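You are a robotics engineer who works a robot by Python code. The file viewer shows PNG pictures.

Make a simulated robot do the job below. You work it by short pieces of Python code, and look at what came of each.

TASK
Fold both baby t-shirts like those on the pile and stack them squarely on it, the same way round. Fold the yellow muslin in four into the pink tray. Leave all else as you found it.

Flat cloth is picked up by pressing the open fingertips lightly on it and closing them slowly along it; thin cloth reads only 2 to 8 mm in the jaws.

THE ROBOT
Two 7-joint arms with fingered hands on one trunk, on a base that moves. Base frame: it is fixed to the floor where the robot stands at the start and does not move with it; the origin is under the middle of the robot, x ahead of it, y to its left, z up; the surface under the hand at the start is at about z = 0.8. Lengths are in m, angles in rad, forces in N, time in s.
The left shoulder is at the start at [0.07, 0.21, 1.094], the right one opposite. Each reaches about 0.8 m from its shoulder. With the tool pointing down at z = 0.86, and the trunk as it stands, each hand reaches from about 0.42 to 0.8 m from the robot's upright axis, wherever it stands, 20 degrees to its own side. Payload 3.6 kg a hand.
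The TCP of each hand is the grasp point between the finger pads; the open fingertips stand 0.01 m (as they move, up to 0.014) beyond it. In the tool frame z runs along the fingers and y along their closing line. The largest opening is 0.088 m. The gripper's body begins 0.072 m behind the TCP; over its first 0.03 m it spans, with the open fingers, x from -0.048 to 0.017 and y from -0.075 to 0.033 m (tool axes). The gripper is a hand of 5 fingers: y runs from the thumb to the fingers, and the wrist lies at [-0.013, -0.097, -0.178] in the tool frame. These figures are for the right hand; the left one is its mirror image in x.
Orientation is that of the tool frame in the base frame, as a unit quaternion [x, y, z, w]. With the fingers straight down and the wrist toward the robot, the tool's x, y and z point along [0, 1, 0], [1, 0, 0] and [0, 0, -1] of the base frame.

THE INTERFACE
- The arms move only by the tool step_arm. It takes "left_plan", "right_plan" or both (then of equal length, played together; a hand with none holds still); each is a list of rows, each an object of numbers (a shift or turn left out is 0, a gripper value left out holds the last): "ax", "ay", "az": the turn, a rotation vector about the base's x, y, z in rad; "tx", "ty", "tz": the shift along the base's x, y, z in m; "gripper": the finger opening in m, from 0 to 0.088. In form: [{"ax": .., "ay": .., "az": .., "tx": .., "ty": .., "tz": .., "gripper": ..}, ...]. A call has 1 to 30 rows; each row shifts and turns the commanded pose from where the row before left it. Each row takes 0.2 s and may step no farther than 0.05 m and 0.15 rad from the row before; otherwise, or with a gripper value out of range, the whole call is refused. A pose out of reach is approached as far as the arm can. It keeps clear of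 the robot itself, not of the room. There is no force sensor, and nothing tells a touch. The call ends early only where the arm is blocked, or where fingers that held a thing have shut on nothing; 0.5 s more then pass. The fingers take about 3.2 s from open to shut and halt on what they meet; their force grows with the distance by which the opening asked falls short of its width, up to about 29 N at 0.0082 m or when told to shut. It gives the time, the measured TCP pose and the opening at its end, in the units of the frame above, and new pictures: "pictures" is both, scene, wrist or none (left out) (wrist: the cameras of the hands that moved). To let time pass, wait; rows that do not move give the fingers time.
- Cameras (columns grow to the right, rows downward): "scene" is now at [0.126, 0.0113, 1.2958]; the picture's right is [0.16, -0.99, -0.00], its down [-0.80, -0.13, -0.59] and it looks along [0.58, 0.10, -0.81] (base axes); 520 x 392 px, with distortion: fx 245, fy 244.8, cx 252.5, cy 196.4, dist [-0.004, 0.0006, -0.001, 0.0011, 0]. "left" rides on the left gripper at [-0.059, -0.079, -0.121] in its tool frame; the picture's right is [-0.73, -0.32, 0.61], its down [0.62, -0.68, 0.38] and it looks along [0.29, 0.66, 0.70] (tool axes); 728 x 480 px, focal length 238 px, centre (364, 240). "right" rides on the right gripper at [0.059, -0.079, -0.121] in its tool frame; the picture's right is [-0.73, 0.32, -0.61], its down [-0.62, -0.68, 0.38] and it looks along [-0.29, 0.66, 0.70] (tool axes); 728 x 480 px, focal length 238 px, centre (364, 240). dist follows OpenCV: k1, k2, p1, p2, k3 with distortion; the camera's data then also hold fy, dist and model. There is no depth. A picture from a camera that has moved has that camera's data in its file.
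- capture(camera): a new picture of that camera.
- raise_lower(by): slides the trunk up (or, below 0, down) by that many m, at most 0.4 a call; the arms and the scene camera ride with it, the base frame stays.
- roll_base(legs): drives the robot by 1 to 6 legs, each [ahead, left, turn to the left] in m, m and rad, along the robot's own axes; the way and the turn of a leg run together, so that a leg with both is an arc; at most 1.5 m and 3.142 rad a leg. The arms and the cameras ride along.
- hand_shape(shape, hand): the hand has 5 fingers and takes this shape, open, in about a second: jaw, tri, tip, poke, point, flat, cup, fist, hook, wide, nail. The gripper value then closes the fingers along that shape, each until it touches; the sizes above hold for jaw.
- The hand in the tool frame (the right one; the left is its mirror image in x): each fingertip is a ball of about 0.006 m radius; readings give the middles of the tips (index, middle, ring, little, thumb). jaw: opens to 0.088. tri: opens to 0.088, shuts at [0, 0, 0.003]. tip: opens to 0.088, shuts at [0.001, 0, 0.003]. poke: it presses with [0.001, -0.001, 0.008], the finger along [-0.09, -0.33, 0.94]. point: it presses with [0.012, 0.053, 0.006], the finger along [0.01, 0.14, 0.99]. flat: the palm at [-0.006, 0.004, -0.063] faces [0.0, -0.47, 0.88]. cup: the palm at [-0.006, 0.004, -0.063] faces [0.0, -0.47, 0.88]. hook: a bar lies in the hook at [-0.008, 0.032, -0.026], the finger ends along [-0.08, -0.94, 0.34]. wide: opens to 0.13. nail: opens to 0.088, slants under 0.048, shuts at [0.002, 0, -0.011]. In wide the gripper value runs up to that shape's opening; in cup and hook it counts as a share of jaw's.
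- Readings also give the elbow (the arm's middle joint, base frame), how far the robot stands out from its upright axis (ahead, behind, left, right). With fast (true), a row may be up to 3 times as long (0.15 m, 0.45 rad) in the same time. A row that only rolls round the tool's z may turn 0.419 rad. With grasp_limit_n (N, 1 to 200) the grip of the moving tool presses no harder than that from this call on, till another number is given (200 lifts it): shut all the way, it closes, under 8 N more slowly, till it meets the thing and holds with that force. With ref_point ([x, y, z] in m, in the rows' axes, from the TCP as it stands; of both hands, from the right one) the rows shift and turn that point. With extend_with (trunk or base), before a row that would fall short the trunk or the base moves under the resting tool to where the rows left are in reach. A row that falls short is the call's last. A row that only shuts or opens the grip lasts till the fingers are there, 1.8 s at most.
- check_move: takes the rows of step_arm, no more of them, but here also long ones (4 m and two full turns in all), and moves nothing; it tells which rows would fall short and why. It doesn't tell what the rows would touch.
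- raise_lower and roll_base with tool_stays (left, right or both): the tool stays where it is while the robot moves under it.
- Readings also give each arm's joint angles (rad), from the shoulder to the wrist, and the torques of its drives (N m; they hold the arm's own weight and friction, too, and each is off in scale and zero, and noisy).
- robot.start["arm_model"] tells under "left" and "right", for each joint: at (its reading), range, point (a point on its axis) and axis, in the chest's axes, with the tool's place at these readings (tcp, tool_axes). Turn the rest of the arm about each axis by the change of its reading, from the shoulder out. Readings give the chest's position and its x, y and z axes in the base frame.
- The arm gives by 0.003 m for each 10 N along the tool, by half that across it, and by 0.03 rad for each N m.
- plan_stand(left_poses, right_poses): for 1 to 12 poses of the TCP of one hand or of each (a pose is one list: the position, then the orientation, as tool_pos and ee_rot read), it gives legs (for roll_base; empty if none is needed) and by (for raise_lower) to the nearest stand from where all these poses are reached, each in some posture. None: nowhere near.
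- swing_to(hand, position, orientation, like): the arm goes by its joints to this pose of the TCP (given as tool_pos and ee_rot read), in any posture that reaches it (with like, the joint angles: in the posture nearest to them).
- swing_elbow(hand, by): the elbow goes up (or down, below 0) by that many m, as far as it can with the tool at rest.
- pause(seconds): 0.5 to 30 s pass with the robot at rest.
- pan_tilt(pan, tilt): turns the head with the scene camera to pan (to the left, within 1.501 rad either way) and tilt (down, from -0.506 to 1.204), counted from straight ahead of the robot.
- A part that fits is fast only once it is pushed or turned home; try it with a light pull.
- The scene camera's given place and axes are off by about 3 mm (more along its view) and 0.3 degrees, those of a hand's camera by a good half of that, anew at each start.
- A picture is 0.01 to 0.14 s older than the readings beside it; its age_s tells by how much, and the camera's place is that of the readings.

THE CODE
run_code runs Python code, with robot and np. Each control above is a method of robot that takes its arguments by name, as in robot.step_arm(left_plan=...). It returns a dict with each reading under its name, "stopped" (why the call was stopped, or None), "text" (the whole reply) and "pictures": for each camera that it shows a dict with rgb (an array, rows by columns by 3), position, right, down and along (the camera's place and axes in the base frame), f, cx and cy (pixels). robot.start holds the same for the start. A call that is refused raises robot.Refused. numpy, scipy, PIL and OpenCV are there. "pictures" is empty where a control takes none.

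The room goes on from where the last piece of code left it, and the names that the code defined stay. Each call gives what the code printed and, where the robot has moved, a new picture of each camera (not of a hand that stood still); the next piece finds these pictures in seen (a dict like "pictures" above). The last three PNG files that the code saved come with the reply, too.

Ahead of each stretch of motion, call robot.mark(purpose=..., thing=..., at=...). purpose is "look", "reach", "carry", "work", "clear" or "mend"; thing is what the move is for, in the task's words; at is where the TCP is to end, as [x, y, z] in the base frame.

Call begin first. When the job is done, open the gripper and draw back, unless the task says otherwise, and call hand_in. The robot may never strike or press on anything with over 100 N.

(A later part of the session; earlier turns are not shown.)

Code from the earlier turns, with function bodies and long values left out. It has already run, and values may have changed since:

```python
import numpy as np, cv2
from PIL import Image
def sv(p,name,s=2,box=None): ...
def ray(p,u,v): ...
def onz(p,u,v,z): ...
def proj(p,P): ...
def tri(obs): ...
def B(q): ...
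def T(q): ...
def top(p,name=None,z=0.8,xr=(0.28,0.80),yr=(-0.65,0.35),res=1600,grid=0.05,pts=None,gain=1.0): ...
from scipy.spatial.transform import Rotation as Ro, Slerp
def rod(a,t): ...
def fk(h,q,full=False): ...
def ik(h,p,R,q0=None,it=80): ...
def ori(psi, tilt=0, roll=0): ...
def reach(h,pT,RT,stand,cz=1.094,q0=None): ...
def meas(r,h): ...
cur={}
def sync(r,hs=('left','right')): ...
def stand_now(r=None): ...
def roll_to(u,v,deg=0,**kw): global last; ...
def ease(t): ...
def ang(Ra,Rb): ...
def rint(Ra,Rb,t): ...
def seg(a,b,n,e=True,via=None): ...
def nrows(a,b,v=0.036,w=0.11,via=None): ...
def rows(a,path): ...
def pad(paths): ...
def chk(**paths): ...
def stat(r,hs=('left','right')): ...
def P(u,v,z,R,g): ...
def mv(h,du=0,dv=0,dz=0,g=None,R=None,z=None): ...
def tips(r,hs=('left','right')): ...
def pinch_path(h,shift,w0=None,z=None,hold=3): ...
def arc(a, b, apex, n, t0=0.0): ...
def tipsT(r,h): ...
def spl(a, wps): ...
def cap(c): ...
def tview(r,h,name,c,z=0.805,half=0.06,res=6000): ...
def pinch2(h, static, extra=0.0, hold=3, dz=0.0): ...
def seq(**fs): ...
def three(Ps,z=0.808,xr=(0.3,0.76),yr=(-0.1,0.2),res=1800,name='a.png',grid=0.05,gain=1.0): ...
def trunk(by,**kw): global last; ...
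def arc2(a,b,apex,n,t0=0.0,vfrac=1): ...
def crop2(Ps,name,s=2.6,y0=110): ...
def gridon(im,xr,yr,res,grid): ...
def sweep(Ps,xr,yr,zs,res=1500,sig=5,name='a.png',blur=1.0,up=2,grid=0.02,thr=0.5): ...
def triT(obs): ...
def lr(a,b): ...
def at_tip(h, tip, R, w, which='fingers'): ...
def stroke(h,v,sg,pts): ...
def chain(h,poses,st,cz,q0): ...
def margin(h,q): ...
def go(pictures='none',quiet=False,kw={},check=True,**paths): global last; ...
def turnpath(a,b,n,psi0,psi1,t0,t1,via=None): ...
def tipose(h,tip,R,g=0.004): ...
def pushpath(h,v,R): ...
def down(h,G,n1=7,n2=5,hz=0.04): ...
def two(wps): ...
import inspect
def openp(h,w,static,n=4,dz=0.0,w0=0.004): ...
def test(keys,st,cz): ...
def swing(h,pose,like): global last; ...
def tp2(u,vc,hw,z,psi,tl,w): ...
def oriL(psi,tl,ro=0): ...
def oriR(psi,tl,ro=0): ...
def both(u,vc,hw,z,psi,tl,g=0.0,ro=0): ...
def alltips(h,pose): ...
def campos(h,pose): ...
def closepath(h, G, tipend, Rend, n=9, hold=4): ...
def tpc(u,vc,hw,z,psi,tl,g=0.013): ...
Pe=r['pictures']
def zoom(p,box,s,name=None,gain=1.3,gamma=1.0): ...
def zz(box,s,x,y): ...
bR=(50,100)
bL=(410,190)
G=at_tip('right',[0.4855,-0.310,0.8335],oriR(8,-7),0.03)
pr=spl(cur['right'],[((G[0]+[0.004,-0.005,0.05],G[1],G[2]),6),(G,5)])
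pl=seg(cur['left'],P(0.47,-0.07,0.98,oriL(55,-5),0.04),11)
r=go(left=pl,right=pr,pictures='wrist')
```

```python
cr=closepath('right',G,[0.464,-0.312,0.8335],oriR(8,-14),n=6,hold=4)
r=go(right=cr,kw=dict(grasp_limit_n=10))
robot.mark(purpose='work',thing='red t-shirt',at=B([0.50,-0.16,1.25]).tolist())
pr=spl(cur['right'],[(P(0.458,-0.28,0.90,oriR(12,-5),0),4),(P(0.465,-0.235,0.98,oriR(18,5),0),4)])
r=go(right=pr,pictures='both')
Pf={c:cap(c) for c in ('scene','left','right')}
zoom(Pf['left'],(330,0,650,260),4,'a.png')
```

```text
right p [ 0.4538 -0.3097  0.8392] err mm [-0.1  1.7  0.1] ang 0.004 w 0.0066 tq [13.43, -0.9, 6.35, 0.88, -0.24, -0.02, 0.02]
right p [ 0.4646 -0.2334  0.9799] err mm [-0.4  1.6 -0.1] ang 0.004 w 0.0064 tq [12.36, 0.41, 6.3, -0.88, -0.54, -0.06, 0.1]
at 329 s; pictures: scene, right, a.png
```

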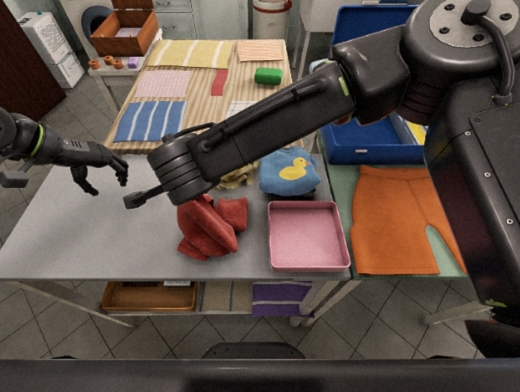

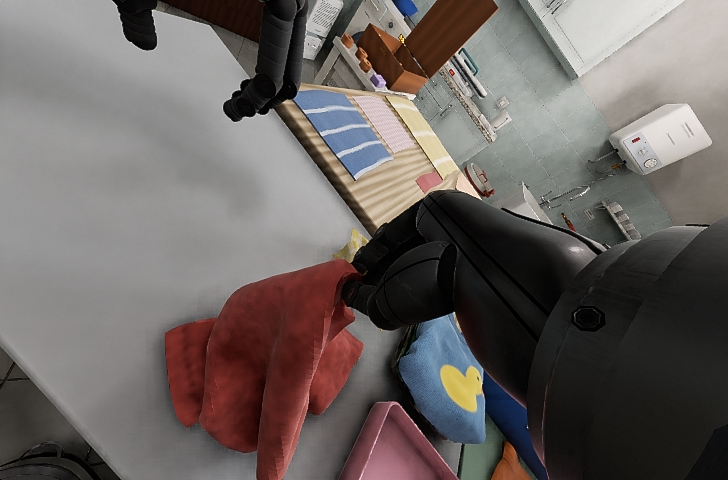

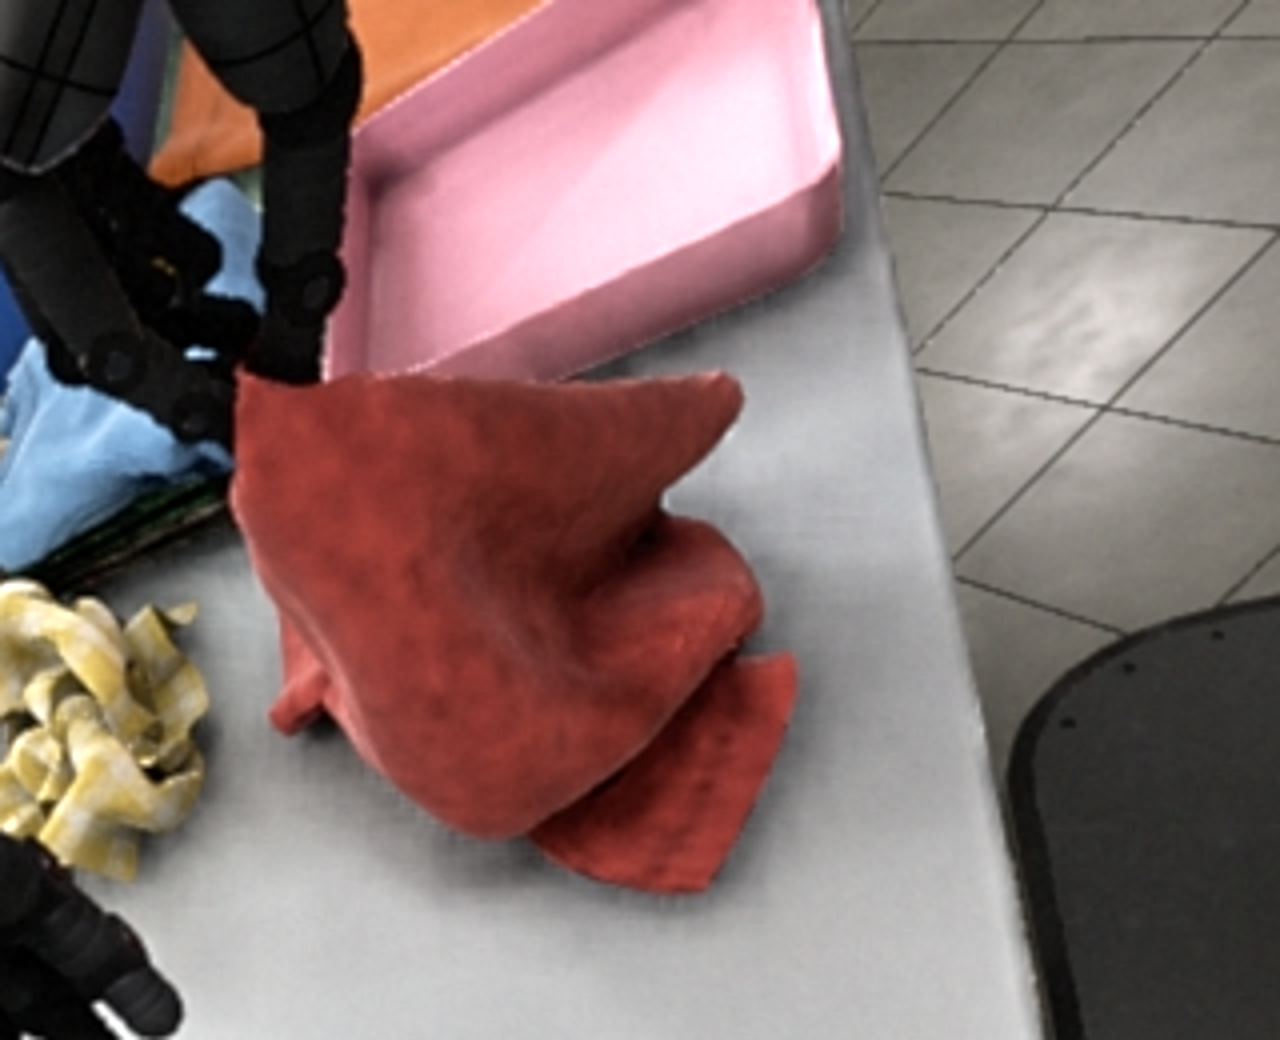

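```python
pr=spl(cur['right'],[(P(0.48,-0.25,1.12,oriR(22,18),0),6),(P(0.50,-0.27,1.27,oriR(25,35),0),7)])
pl=seg(cur['left'],P(0.45,-0.06,1.02,oriL(70,12),0.04),13)
r=go(left=pl,right=pr,pictures='both')
Pf=r['pictures']
```

```text
left p [ 0.4493 -0.0587  1.0203] err mm [-0.7  1.3  0.3] ang 0.003 w 0.0376 tq [6.11, 1.11, 6.12, 0.21, 0.41, 0.22, 0.06]
right p [ 0.5    -0.2686  1.2698] err mm [ 0.   1.4 -0.2] ang 0.006 w 0.0059 tq [11.36, 1.04, 6.07, -2.79, -0.61, -0.04, 0.05]
at 333 s; pictures: scene, right, left
```

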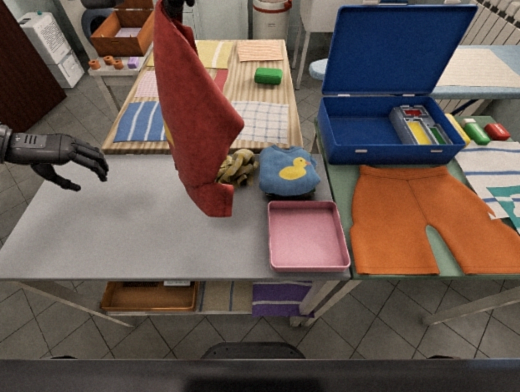

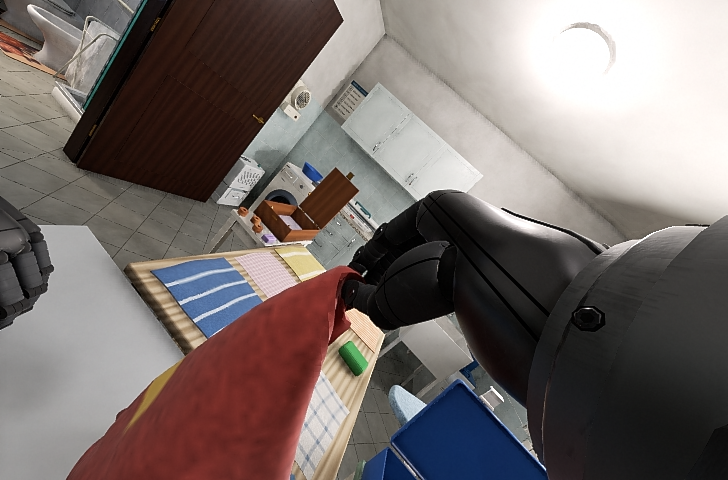

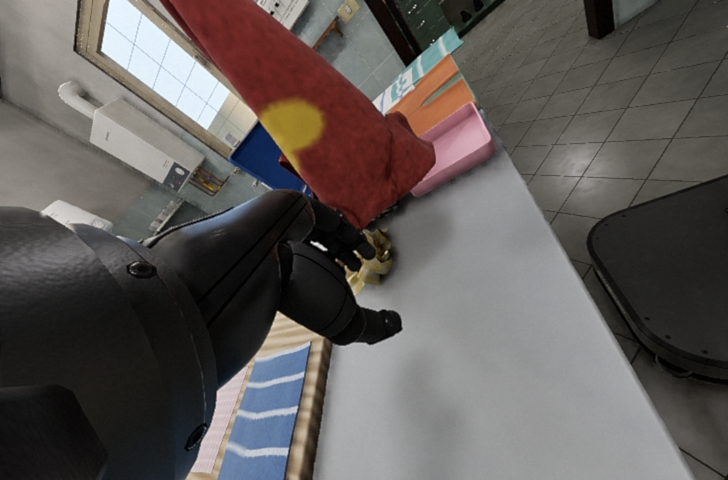

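```python
zoom(Pf['scene'],(110,0,290,240),5,'a.png',1.5,0.8)
zoom(Pf['left'],(150,0,470,260),4,'b.png',1.6,0.8)
print(triT([(Pf['scene'],228,214),(Pf['left'],415,185)]))
```

```text
(array([ 0.4639, -0.3044,  0.8965]), np.float64(7.0))
at 333 s; pictures: a.png, b.png
```

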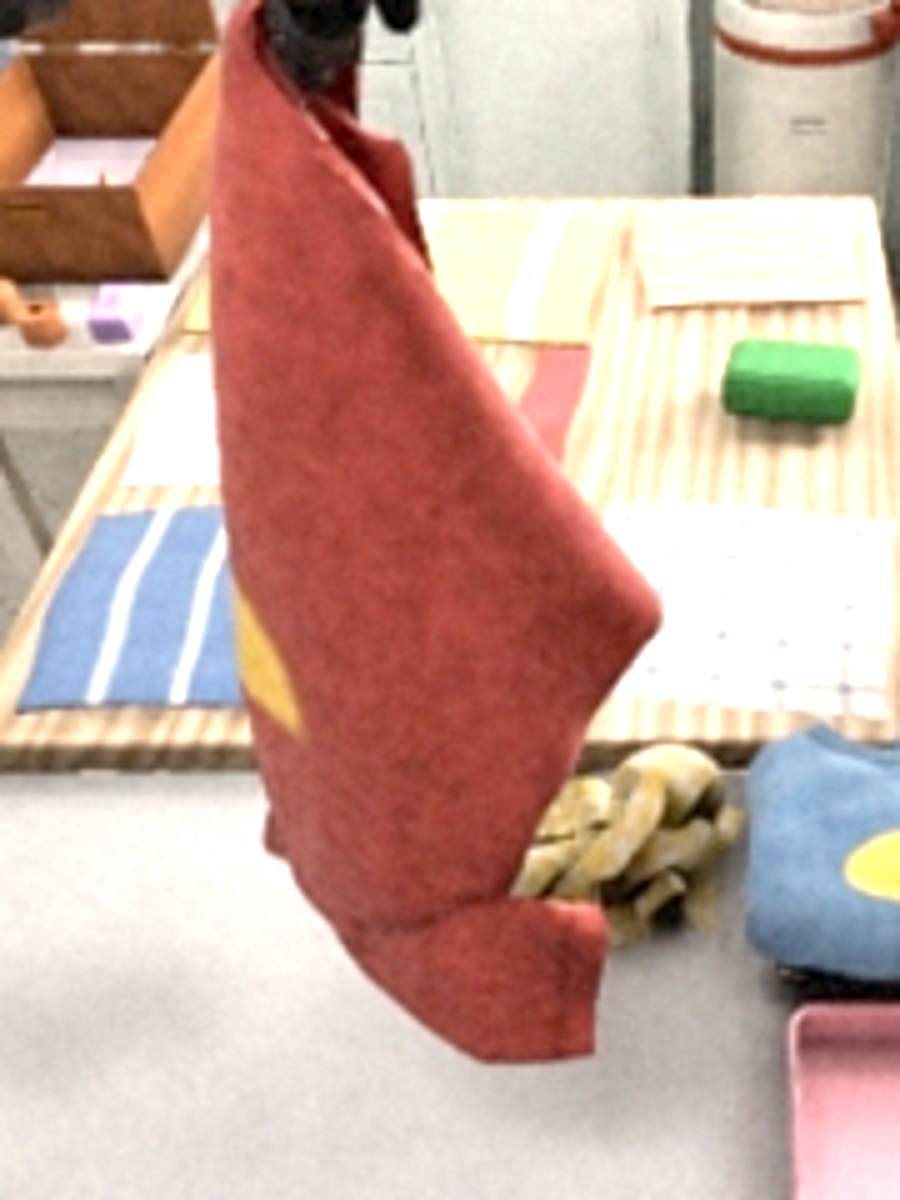

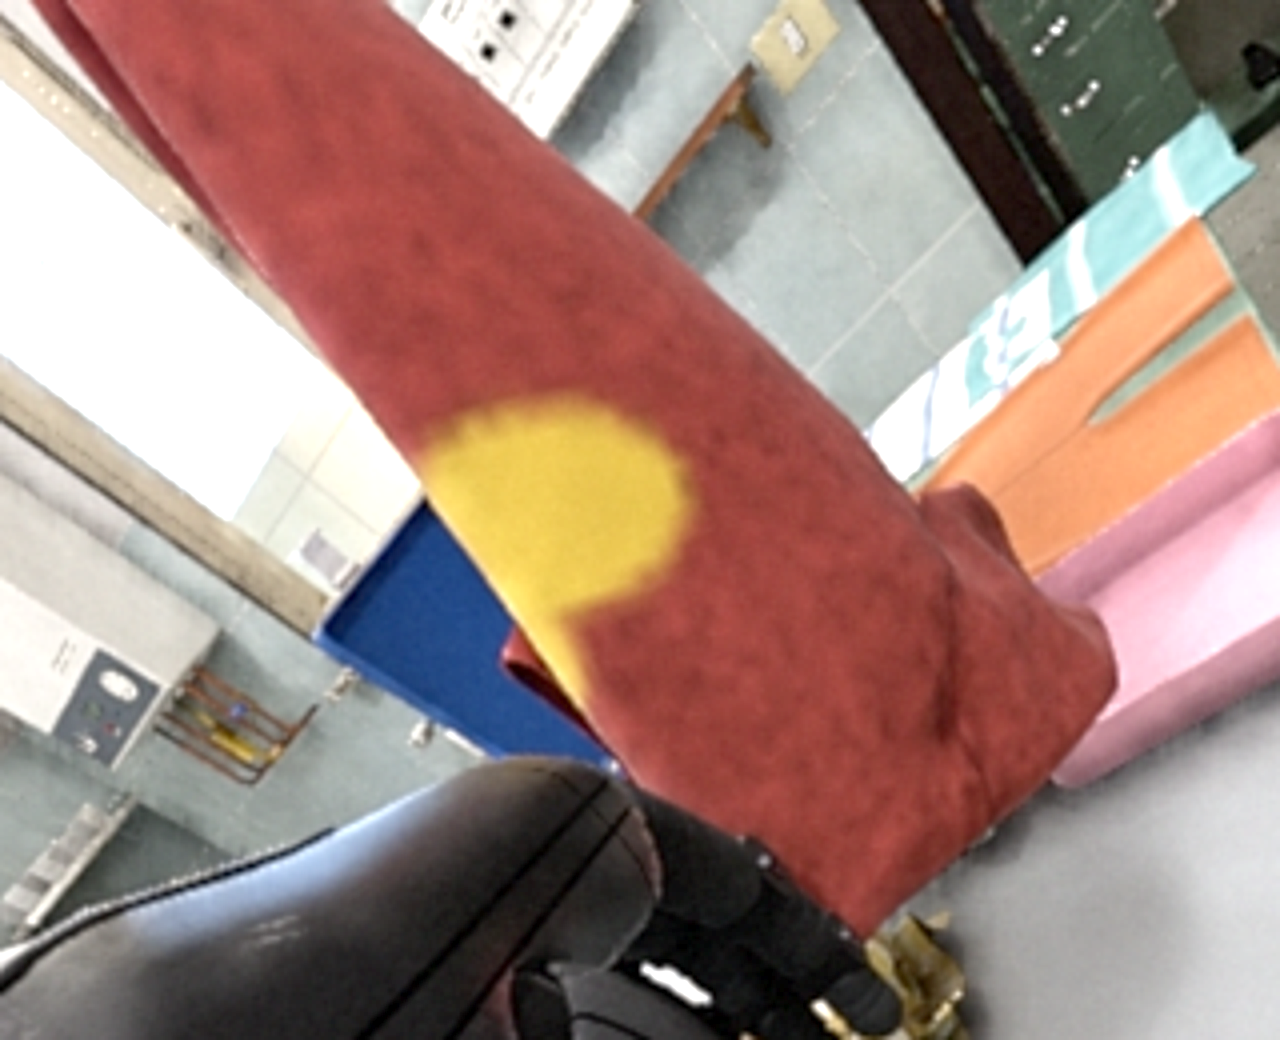

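```python
o,d=ray(Pf['scene'],241.5,123)
for t in np.arange(0.25,0.5,0.02):
    X=o+d*t; print(round(t,2),T(X).round(3),'dist',np.linalg.norm(T(X)-cur['right'][0]).round(3),'left',proj(Pf['left'],X).round(0),'right',proj(Pf['right'],X).round(0))
```

```text
0.25 [ 0.36  -0.348  1.214] dist 0.169 left [ 318. -184.] right [  58. 2144.]
0.27 [ 0.376 -0.347  1.202] dist 0.161 left [ 317. -137.] right [ 182. 1196.]
0.29 [ 0.392 -0.346  1.19 ] dist 0.155 left [316. -96.] right [220. 901.]
0.31 [ 0.408 -0.346  1.178] dist 0.151 left [315. -61.] right [239. 756.]
0.33 [ 0.424 -0.345  1.165] dist 0.15 left [314. -30.] right [250. 671.]
0.35 [ 0.439 -0.344  1.153] dist 0.151 left [314.  -3.] right [258. 615.]
0.37 [ 0.455 -0.343  1.141] dist 0.155 left [313.  22.] right [263. 575.]
0.39 [ 0.471 -0.342  1.129] dist 0.161 left [313.  44.] right [267. 545.]
0.41 [ 0.487 -0.342  1.116] dist 0.17 left [312.  64.] right [270. 521.]
0.43 [ 0.503 -0.341  1.104] dist 0.18 left [312.  82.] right [272. 503.]
0.45 [ 0.518 -0.34   1.092] dist 0.192 left [311.  98.] right [274. 488.]
0.47 [ 0.534 -0.339  1.08 ] dist 0.205 left [311. 113.] right [276. 475.]
0.49 [ 0.55  -0.339  1.068] dist 0.22 left [310. 127.] right [277. 464.]
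at 333 s; pictures: none, as the robot has not moved
```

```python
robot.mark(purpose='carry',thing='red t-shirt',at=B([0.46,-0.03,1.27]).tolist())
r=roll_to(0.02,-0.10,0)
a=cur['right']; Rr=oriR(100,35)
pr=turnpath(a,P(0.45,-0.04,1.27,Rr,0),12,25,100,35,35)
pl=seg(cur['left'],P(0.50,0.20,1.08,oriL(72,30),0.04),12)
r=go(left=pl,right=pr,pictures='both')
Pf=r['pictures']
zoom(Pf['scene'],(110,0,330,260),4,'a.png',1.5,0.8)
```

```text
stand [ 0.0218 -0.1057 -0.0573] None
left p [0.5002 0.2008 1.0795] err mm [ 0.2  0.8 -0.5] ang 0.004 w 0.0376 tq [8.74, 0.84, 6.66, 0.89, 0.62, 0.19, 0.1]
right p [ 0.4505 -0.0392  1.2704] err mm [0.5 0.8 0.4] ang 0.003 w 0.0059 tq [14.01, -1.2, 7.08, -0.16, 0.48, 0.64, 0.04]
at 340 s; pictures: scene, right, left, a.png
```

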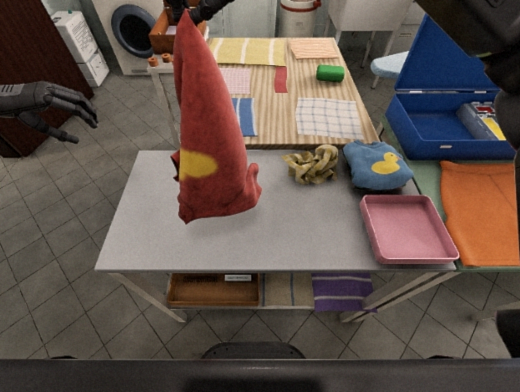

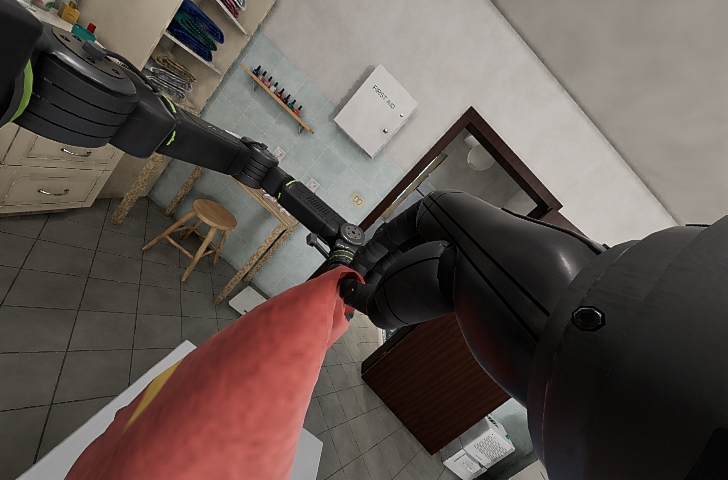

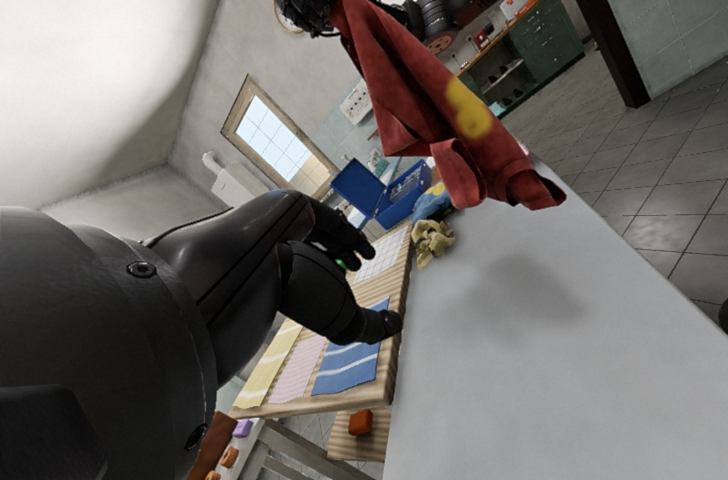

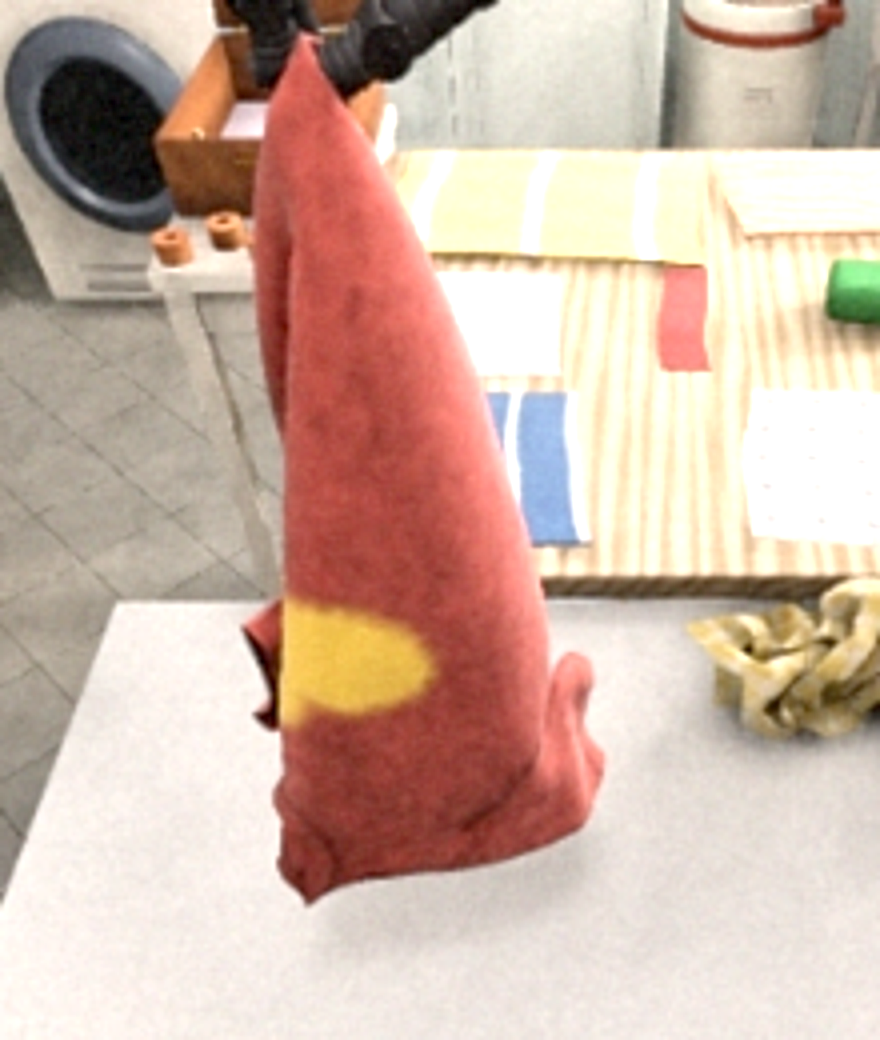

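```python
zoom(Pf['left'],(290,0,590,240),5,'a.png',1.9,0.75)
zoom(Pf['right'],(200,220,420,420),5,'b.png',1.2,0.9)
```

```text
at 340 s; pictures: a.png, b.png
```

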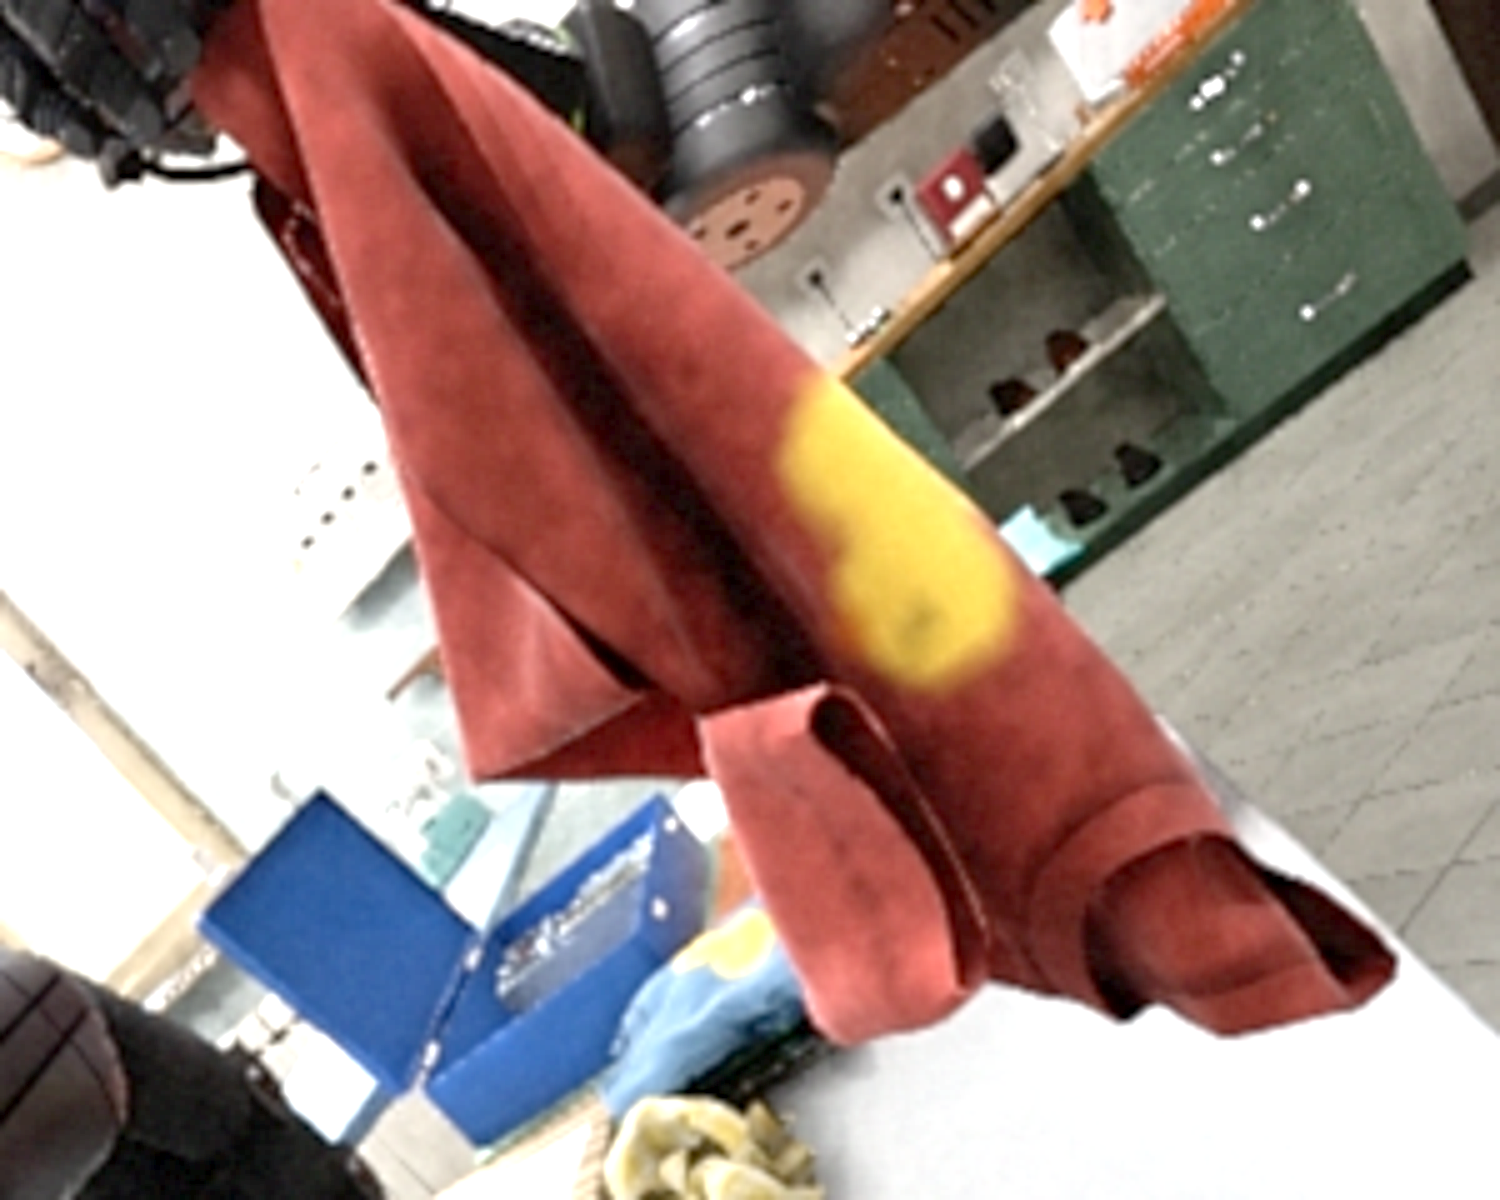

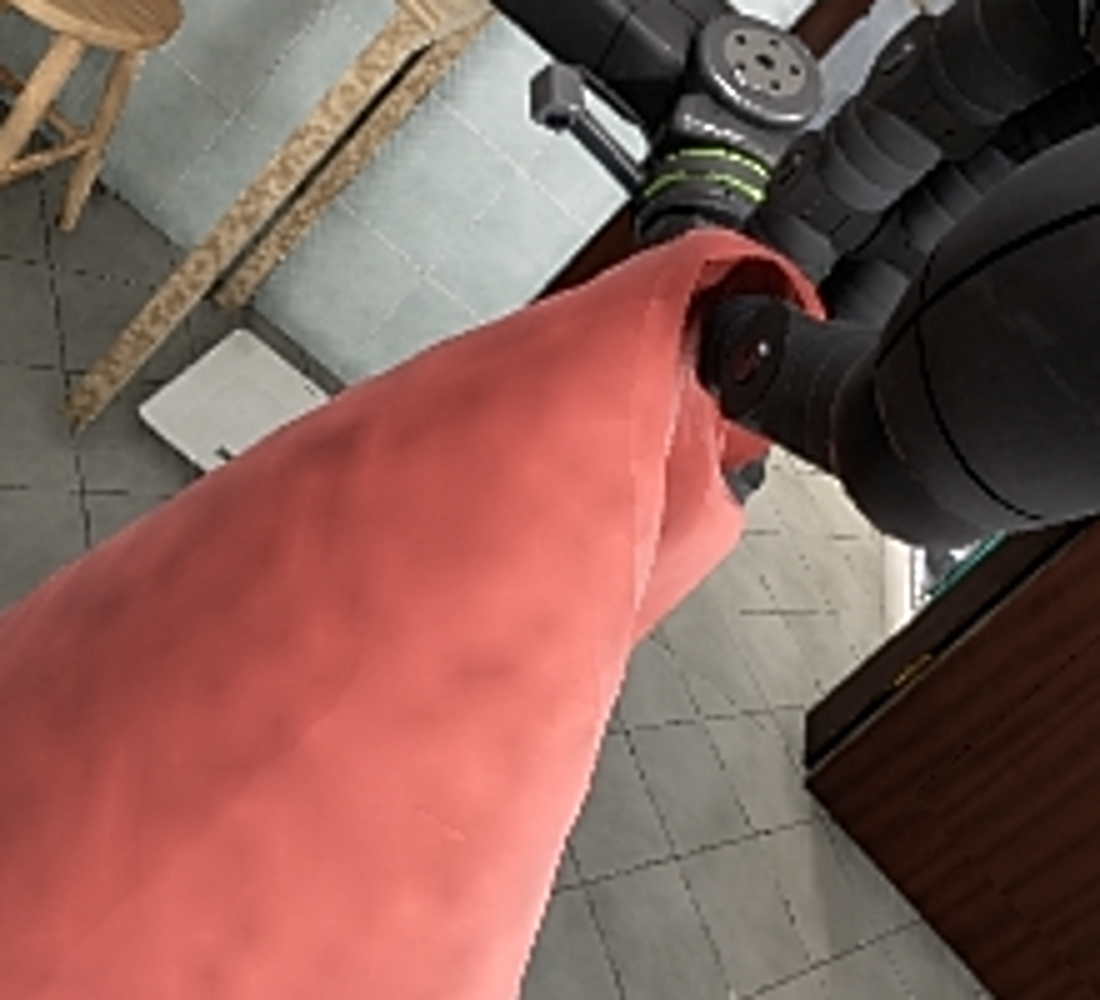

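```python
def inter(rays):
    A=np.zeros((3,3));b=np.zeros(3)
    for o_,d_ in rays:
        M=np.eye(3)-np.outer(d_,d_); A+=M;b+=M@o_
    X=np.linalg.solve(A,b); return X.round(4),[round(float(np.linalg.norm(np.cross(X-o_,d_))),4) for o_,d_ in rays]
def rayT(p,x,y):
    o_,d_=ray(p,x,y); return T(o_),T(d_)
Rz=Ro.from_euler('z',75,degrees=True).as_matrix(); p0=np.array([0.5,-0.2686,1.2698]); p1=np.array([0.4505,-0.0392,1.2704])
r1=(Rz@(T(o)-p0)+p1,Rz@T(d)); r2=rayT(Pf['left'],290+472/5-.5,778/5-.5)
X,e=inter([r1,r2]); print(X,e,np.linalg.norm(X-p1),proj(Pf['scene'],B(X)),proj(Pf['right'],B(X)))
print('cuff top',triT([(Pf['scene'],110+245/4,628/4),(Pf['left'],290+830/5,688/5)]),'cuff low',triT([(Pf['scene'],110+258/4,715/4),(Pf['left'],290+985/5,975/5)]),'collar',triT([(Pf['scene'],110+310/4,902/4),(Pf['left'],290+1395/5,965/5)]))
print(r2)
```

```text
[ 0.5222 -0.0594  1.1097] [0.0026, 0.0026] 0.1771254357792805 [226.27834046 106.56141921] [277.00115268 506.66497666]
cuff top (array([0.4271, 0.026 , 1.0819]), np.float64(0.1)) cuff low (array([0.4358, 0.04  , 1.0143]), np.float64(1.6)) collar (array([0.3721, 0.0186, 0.9541]), np.float64(0.2))
(array([0.4053699 , 0.30591003, 1.144     ]), array([ 0.30902072, -0.94720045, -0.08554238]))
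at 340 s; pictures: none, as the robot has not moved
```

```python
Rg=oriL(88,18,28)
pre=P(0.562,-0.055,1.135,Rg,0.055)
pl=spl(cur['left'],[(P(0.575,0.06,1.12,oriL(80,24,16),0.055),6),(pre,6)])
print(campos('left',pre),campos('left',P(0.503,-0.058,1.108,Rg,0.055)))
robot.mark(purpose='reach',thing='red t-shirt',at=B([0.503,-0.058,1.108]).tolist())
r=go(left=pl,pictures='both')
Pg={c:cap(c) for c in ('scene','left','right')}
zoom(Pg['left'],(280,60,660,400),3.5,'a.png',1.6,0.8)
```

```text
[0.563 0.062 1.239] [0.504 0.059 1.212]
Traceback (most recent call last):
  File "code124", line 6, in <module>
    r=go(left=pl,pictures='both')
  File "code49", line 13, in go
    if 'every row is in reach' not in c['text']: raise RuntimeError('not run: '+c['text'][:700])
                                                 ^^^^^^^^^^^^^^^^^^^^^^^^^^^^^^^^^^^^^^^^^^^^^^^
RuntimeError: not run: left hand would fall short: row 9, 10, 11 (row 9: joint 5, 6 at its end (1 is at the shoulder); short by 0.008 m and 0.035 rad; the last pose is in reach with the trunk moved by 0.1 m; with extend_with the robot looks for a place from which the rows are in reach)
left fingertips at the last pose, as now bent (base frame): [[0.559, 0.065, 1.143], [0.571, 0.066, 1.136], [0.585, 0.069, 1.132], [0.601, 0.074, 1.136], [0.549, 0.113, 1.124]]
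at 341 s; pictures: scene
```

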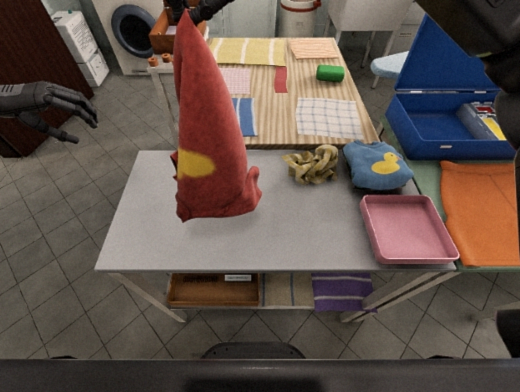

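```python
Rg=oriL(86,22,20)
pre=P(0.562,-0.055,1.052,Rg,0.055); Gc=P(0.503,-0.058,1.028,Rg,0.055)
pl=spl(cur['left'],[(P(0.572,0.07,1.06,oriL(80,26,12),0.055),6),(pre,6)])
pr=seg(cur['right'],mv('right',dz=-0.08),8)
chk(left=[pl[5],pl[-1],Gc],right=[pr[5],pr[-1],pr[-1]])
r=go(left=pl,right=pr,pictures='both')
Pg=r['pictures']
zoom(Pg['left'],(280,60,660,400),3.5,'a.png',1.6,0.8)
```

```text
every row is in reach
left fingertips at the last pose, as now bent (base frame): [[0.504, 0.047, 1.037], [0.517, 0.05, 1.032], [0.53, 0.053, 1.029], [0.545, 0.059, 1.035], [0.493, 0.094, 1.015]]
right fingertips at the last pose, as now bent (base frame): [[0.437, 0.083, 1.193], [0.45, 0.088, 1.192], [0.465, 0.089, 1.192], [0.479, 0.09, 1.201], [0.443, 0.074, 1.188]]
left p [ 0.5626 -0.0546  1.0516] err mm [ 0.6  0.4 -0.4] ang 0.004 w 0.0563 tq [15.65, 0.4, 5.8, 0.57, 0.67, 0.04, 0.01]
right p [ 0.4503 -0.0388  1.1904] err mm [0.3 1.2 0.4] ang 0.004 w 0.0059 tq [14.91, -1.33, 7.03, 0.38, 0.39, 0.69, 0.08]
at 346 s; pictures: scene, right, left, a.png
```

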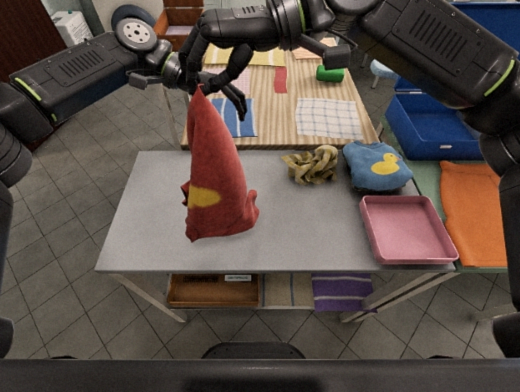

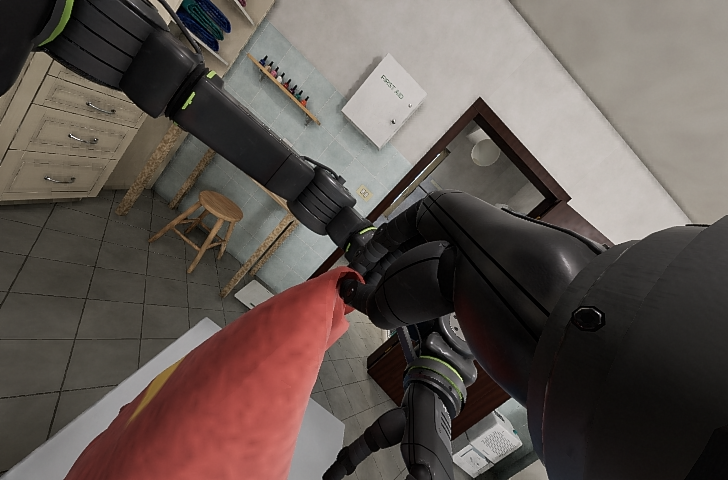

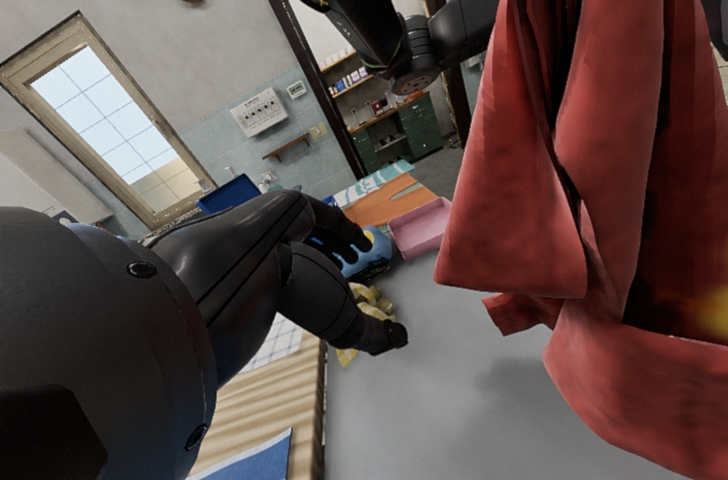

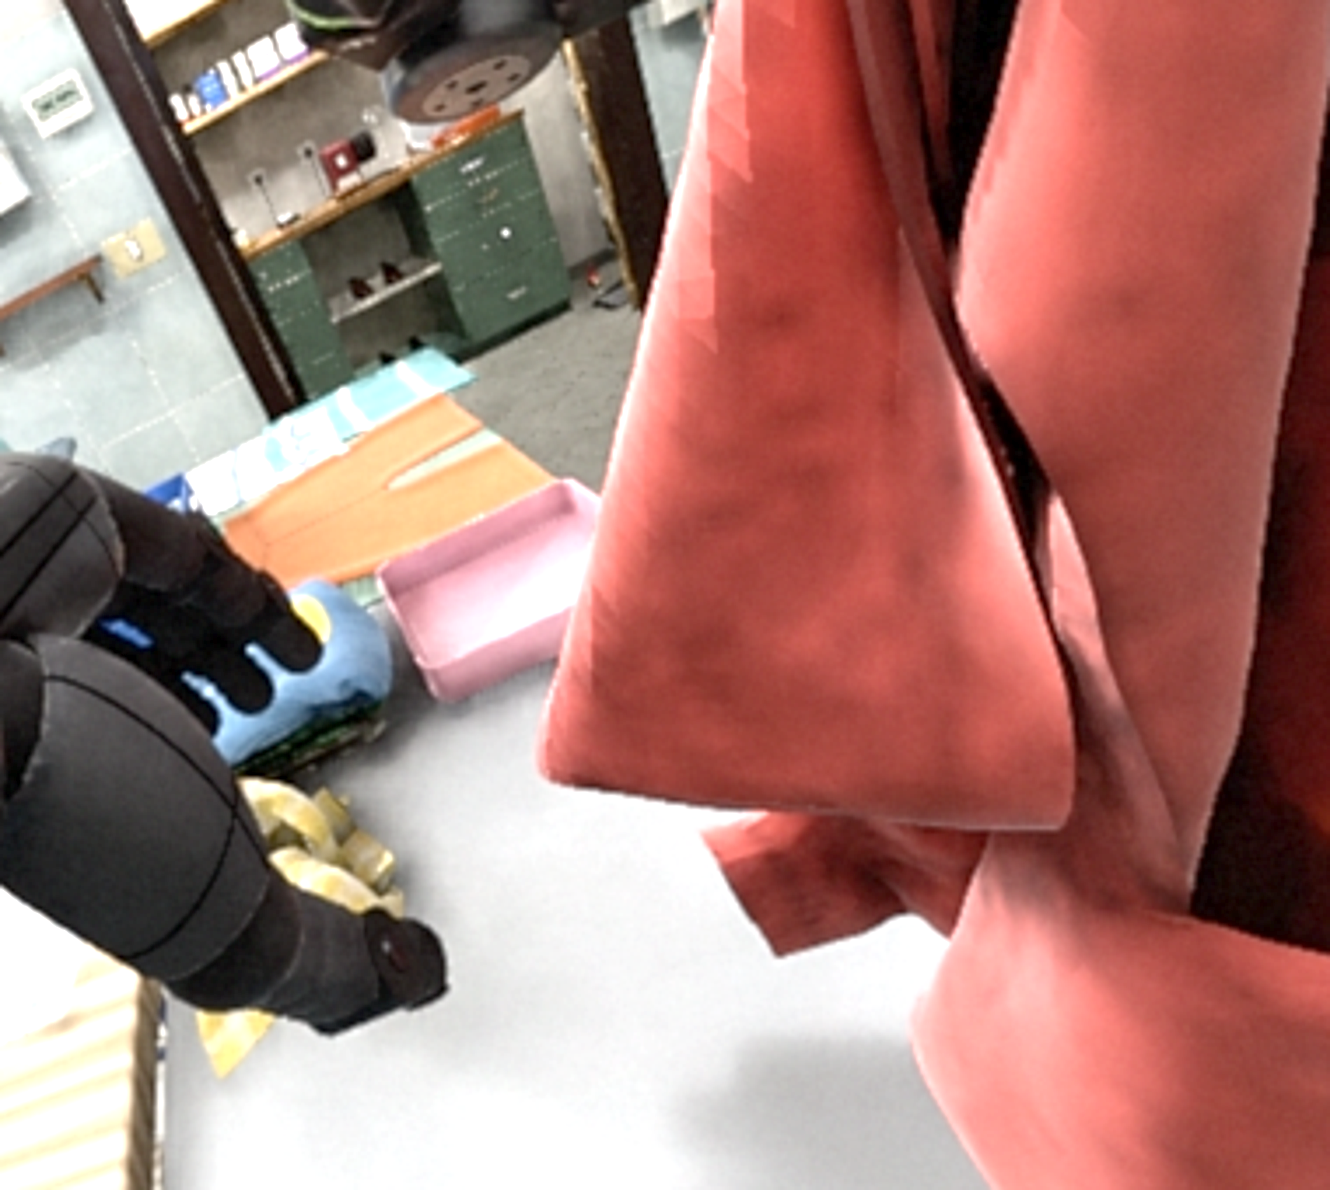

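```python
def sh(r_,dz): return (r_[0]+[0,0,dz],r_[1])
for n,a,b in (('fold',(472,778),(540,775)),('flap corner',(640,694),(1065,826)),('sleeve end',(700,716),(990,850)),('hem edge',(520,570),(955,370))):
    print(n,inter([sh(rayT(Pf['left'],290+a[0]/5-.5,a[1]/5-.5),-0.08),rayT(Pg['left'],280+b[0]/3.5-.5,60+b[1]/3.5-.5)]))
print(T(Pg['left']['position']))
zoom(Pg['left'],(400,0,728,400),3,'a.png',1.7,0.7)
```

```text
fold (array([ 0.5247, -0.0577,  1.0308]), [0.0008, 0.0008])
flap corner (array([ 0.4643, -0.0133,  1.0224]), [0.0003, 0.0003])
sleeve end (array([ 0.4614, -0.0282,  1.0043]), [0.0033, 0.0033])
hem edge (array([ 0.465 , -0.0332,  1.0749]), [0.0131, 0.0131])
[0.54027753 0.06779886 1.145     ]
at 346 s; pictures: a.png
```

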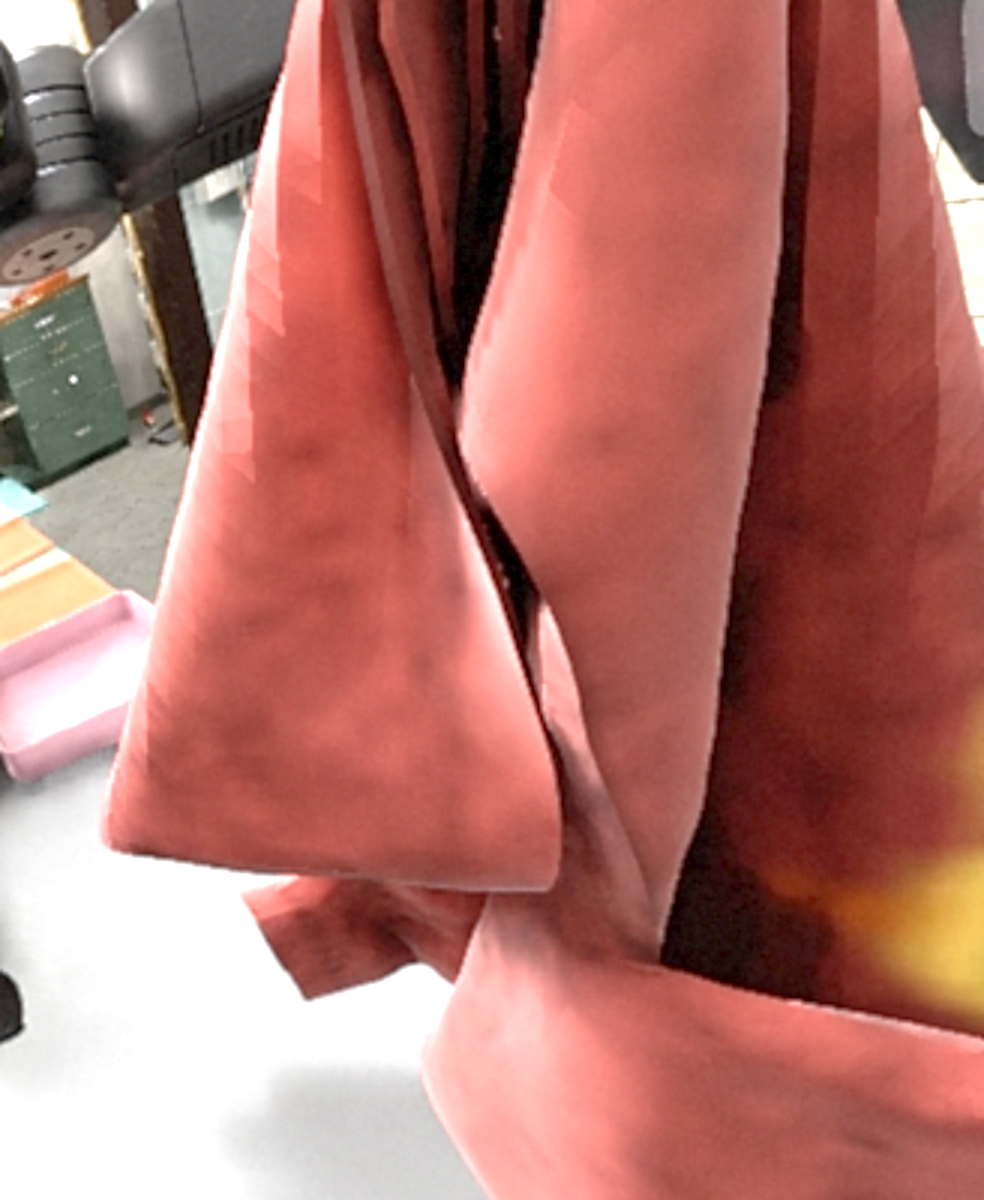

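```python
Gc=P(0.505,-0.053,1.046,oriL(92,18,20),0.05)
r=go(left=seg(cur['left'],Gc,6),pictures='wrist')
P1=r['pictures']
r=go(left=[(Gc[0],Gc[1],w_) for w_ in (0.043,0.036,0.029,0.022,0.015,0,0,0,0,0)],kw=dict(grasp_limit_n=10),pictures='both')
a=zoom(P1['left'],(280,100,620,400),2.6,None,1.6,0.8); b=zoom(r['pictures']['left'],(280,100,620,400),2.6,None,1.6,0.8)
Image.fromarray(np.hstack([a,b])).save('a.png')
```

```text
left p [ 0.5059 -0.0526  1.0459] err mm [ 0.9  0.4 -0.1] ang 0.001 w 0.0515 tq [14.98, -0.17, 6.21, 0.1, 0.56, -0.05, 0.0]
left p [ 0.5059 -0.0527  1.046 ] err mm [0.9 0.3 0. ] ang 0.002 w 0.0101 tq [14.59, 0.25, 6.16, 0.34, 0.58, 0.03, 0.01]
at 352 s; pictures: scene, left, a.png
```

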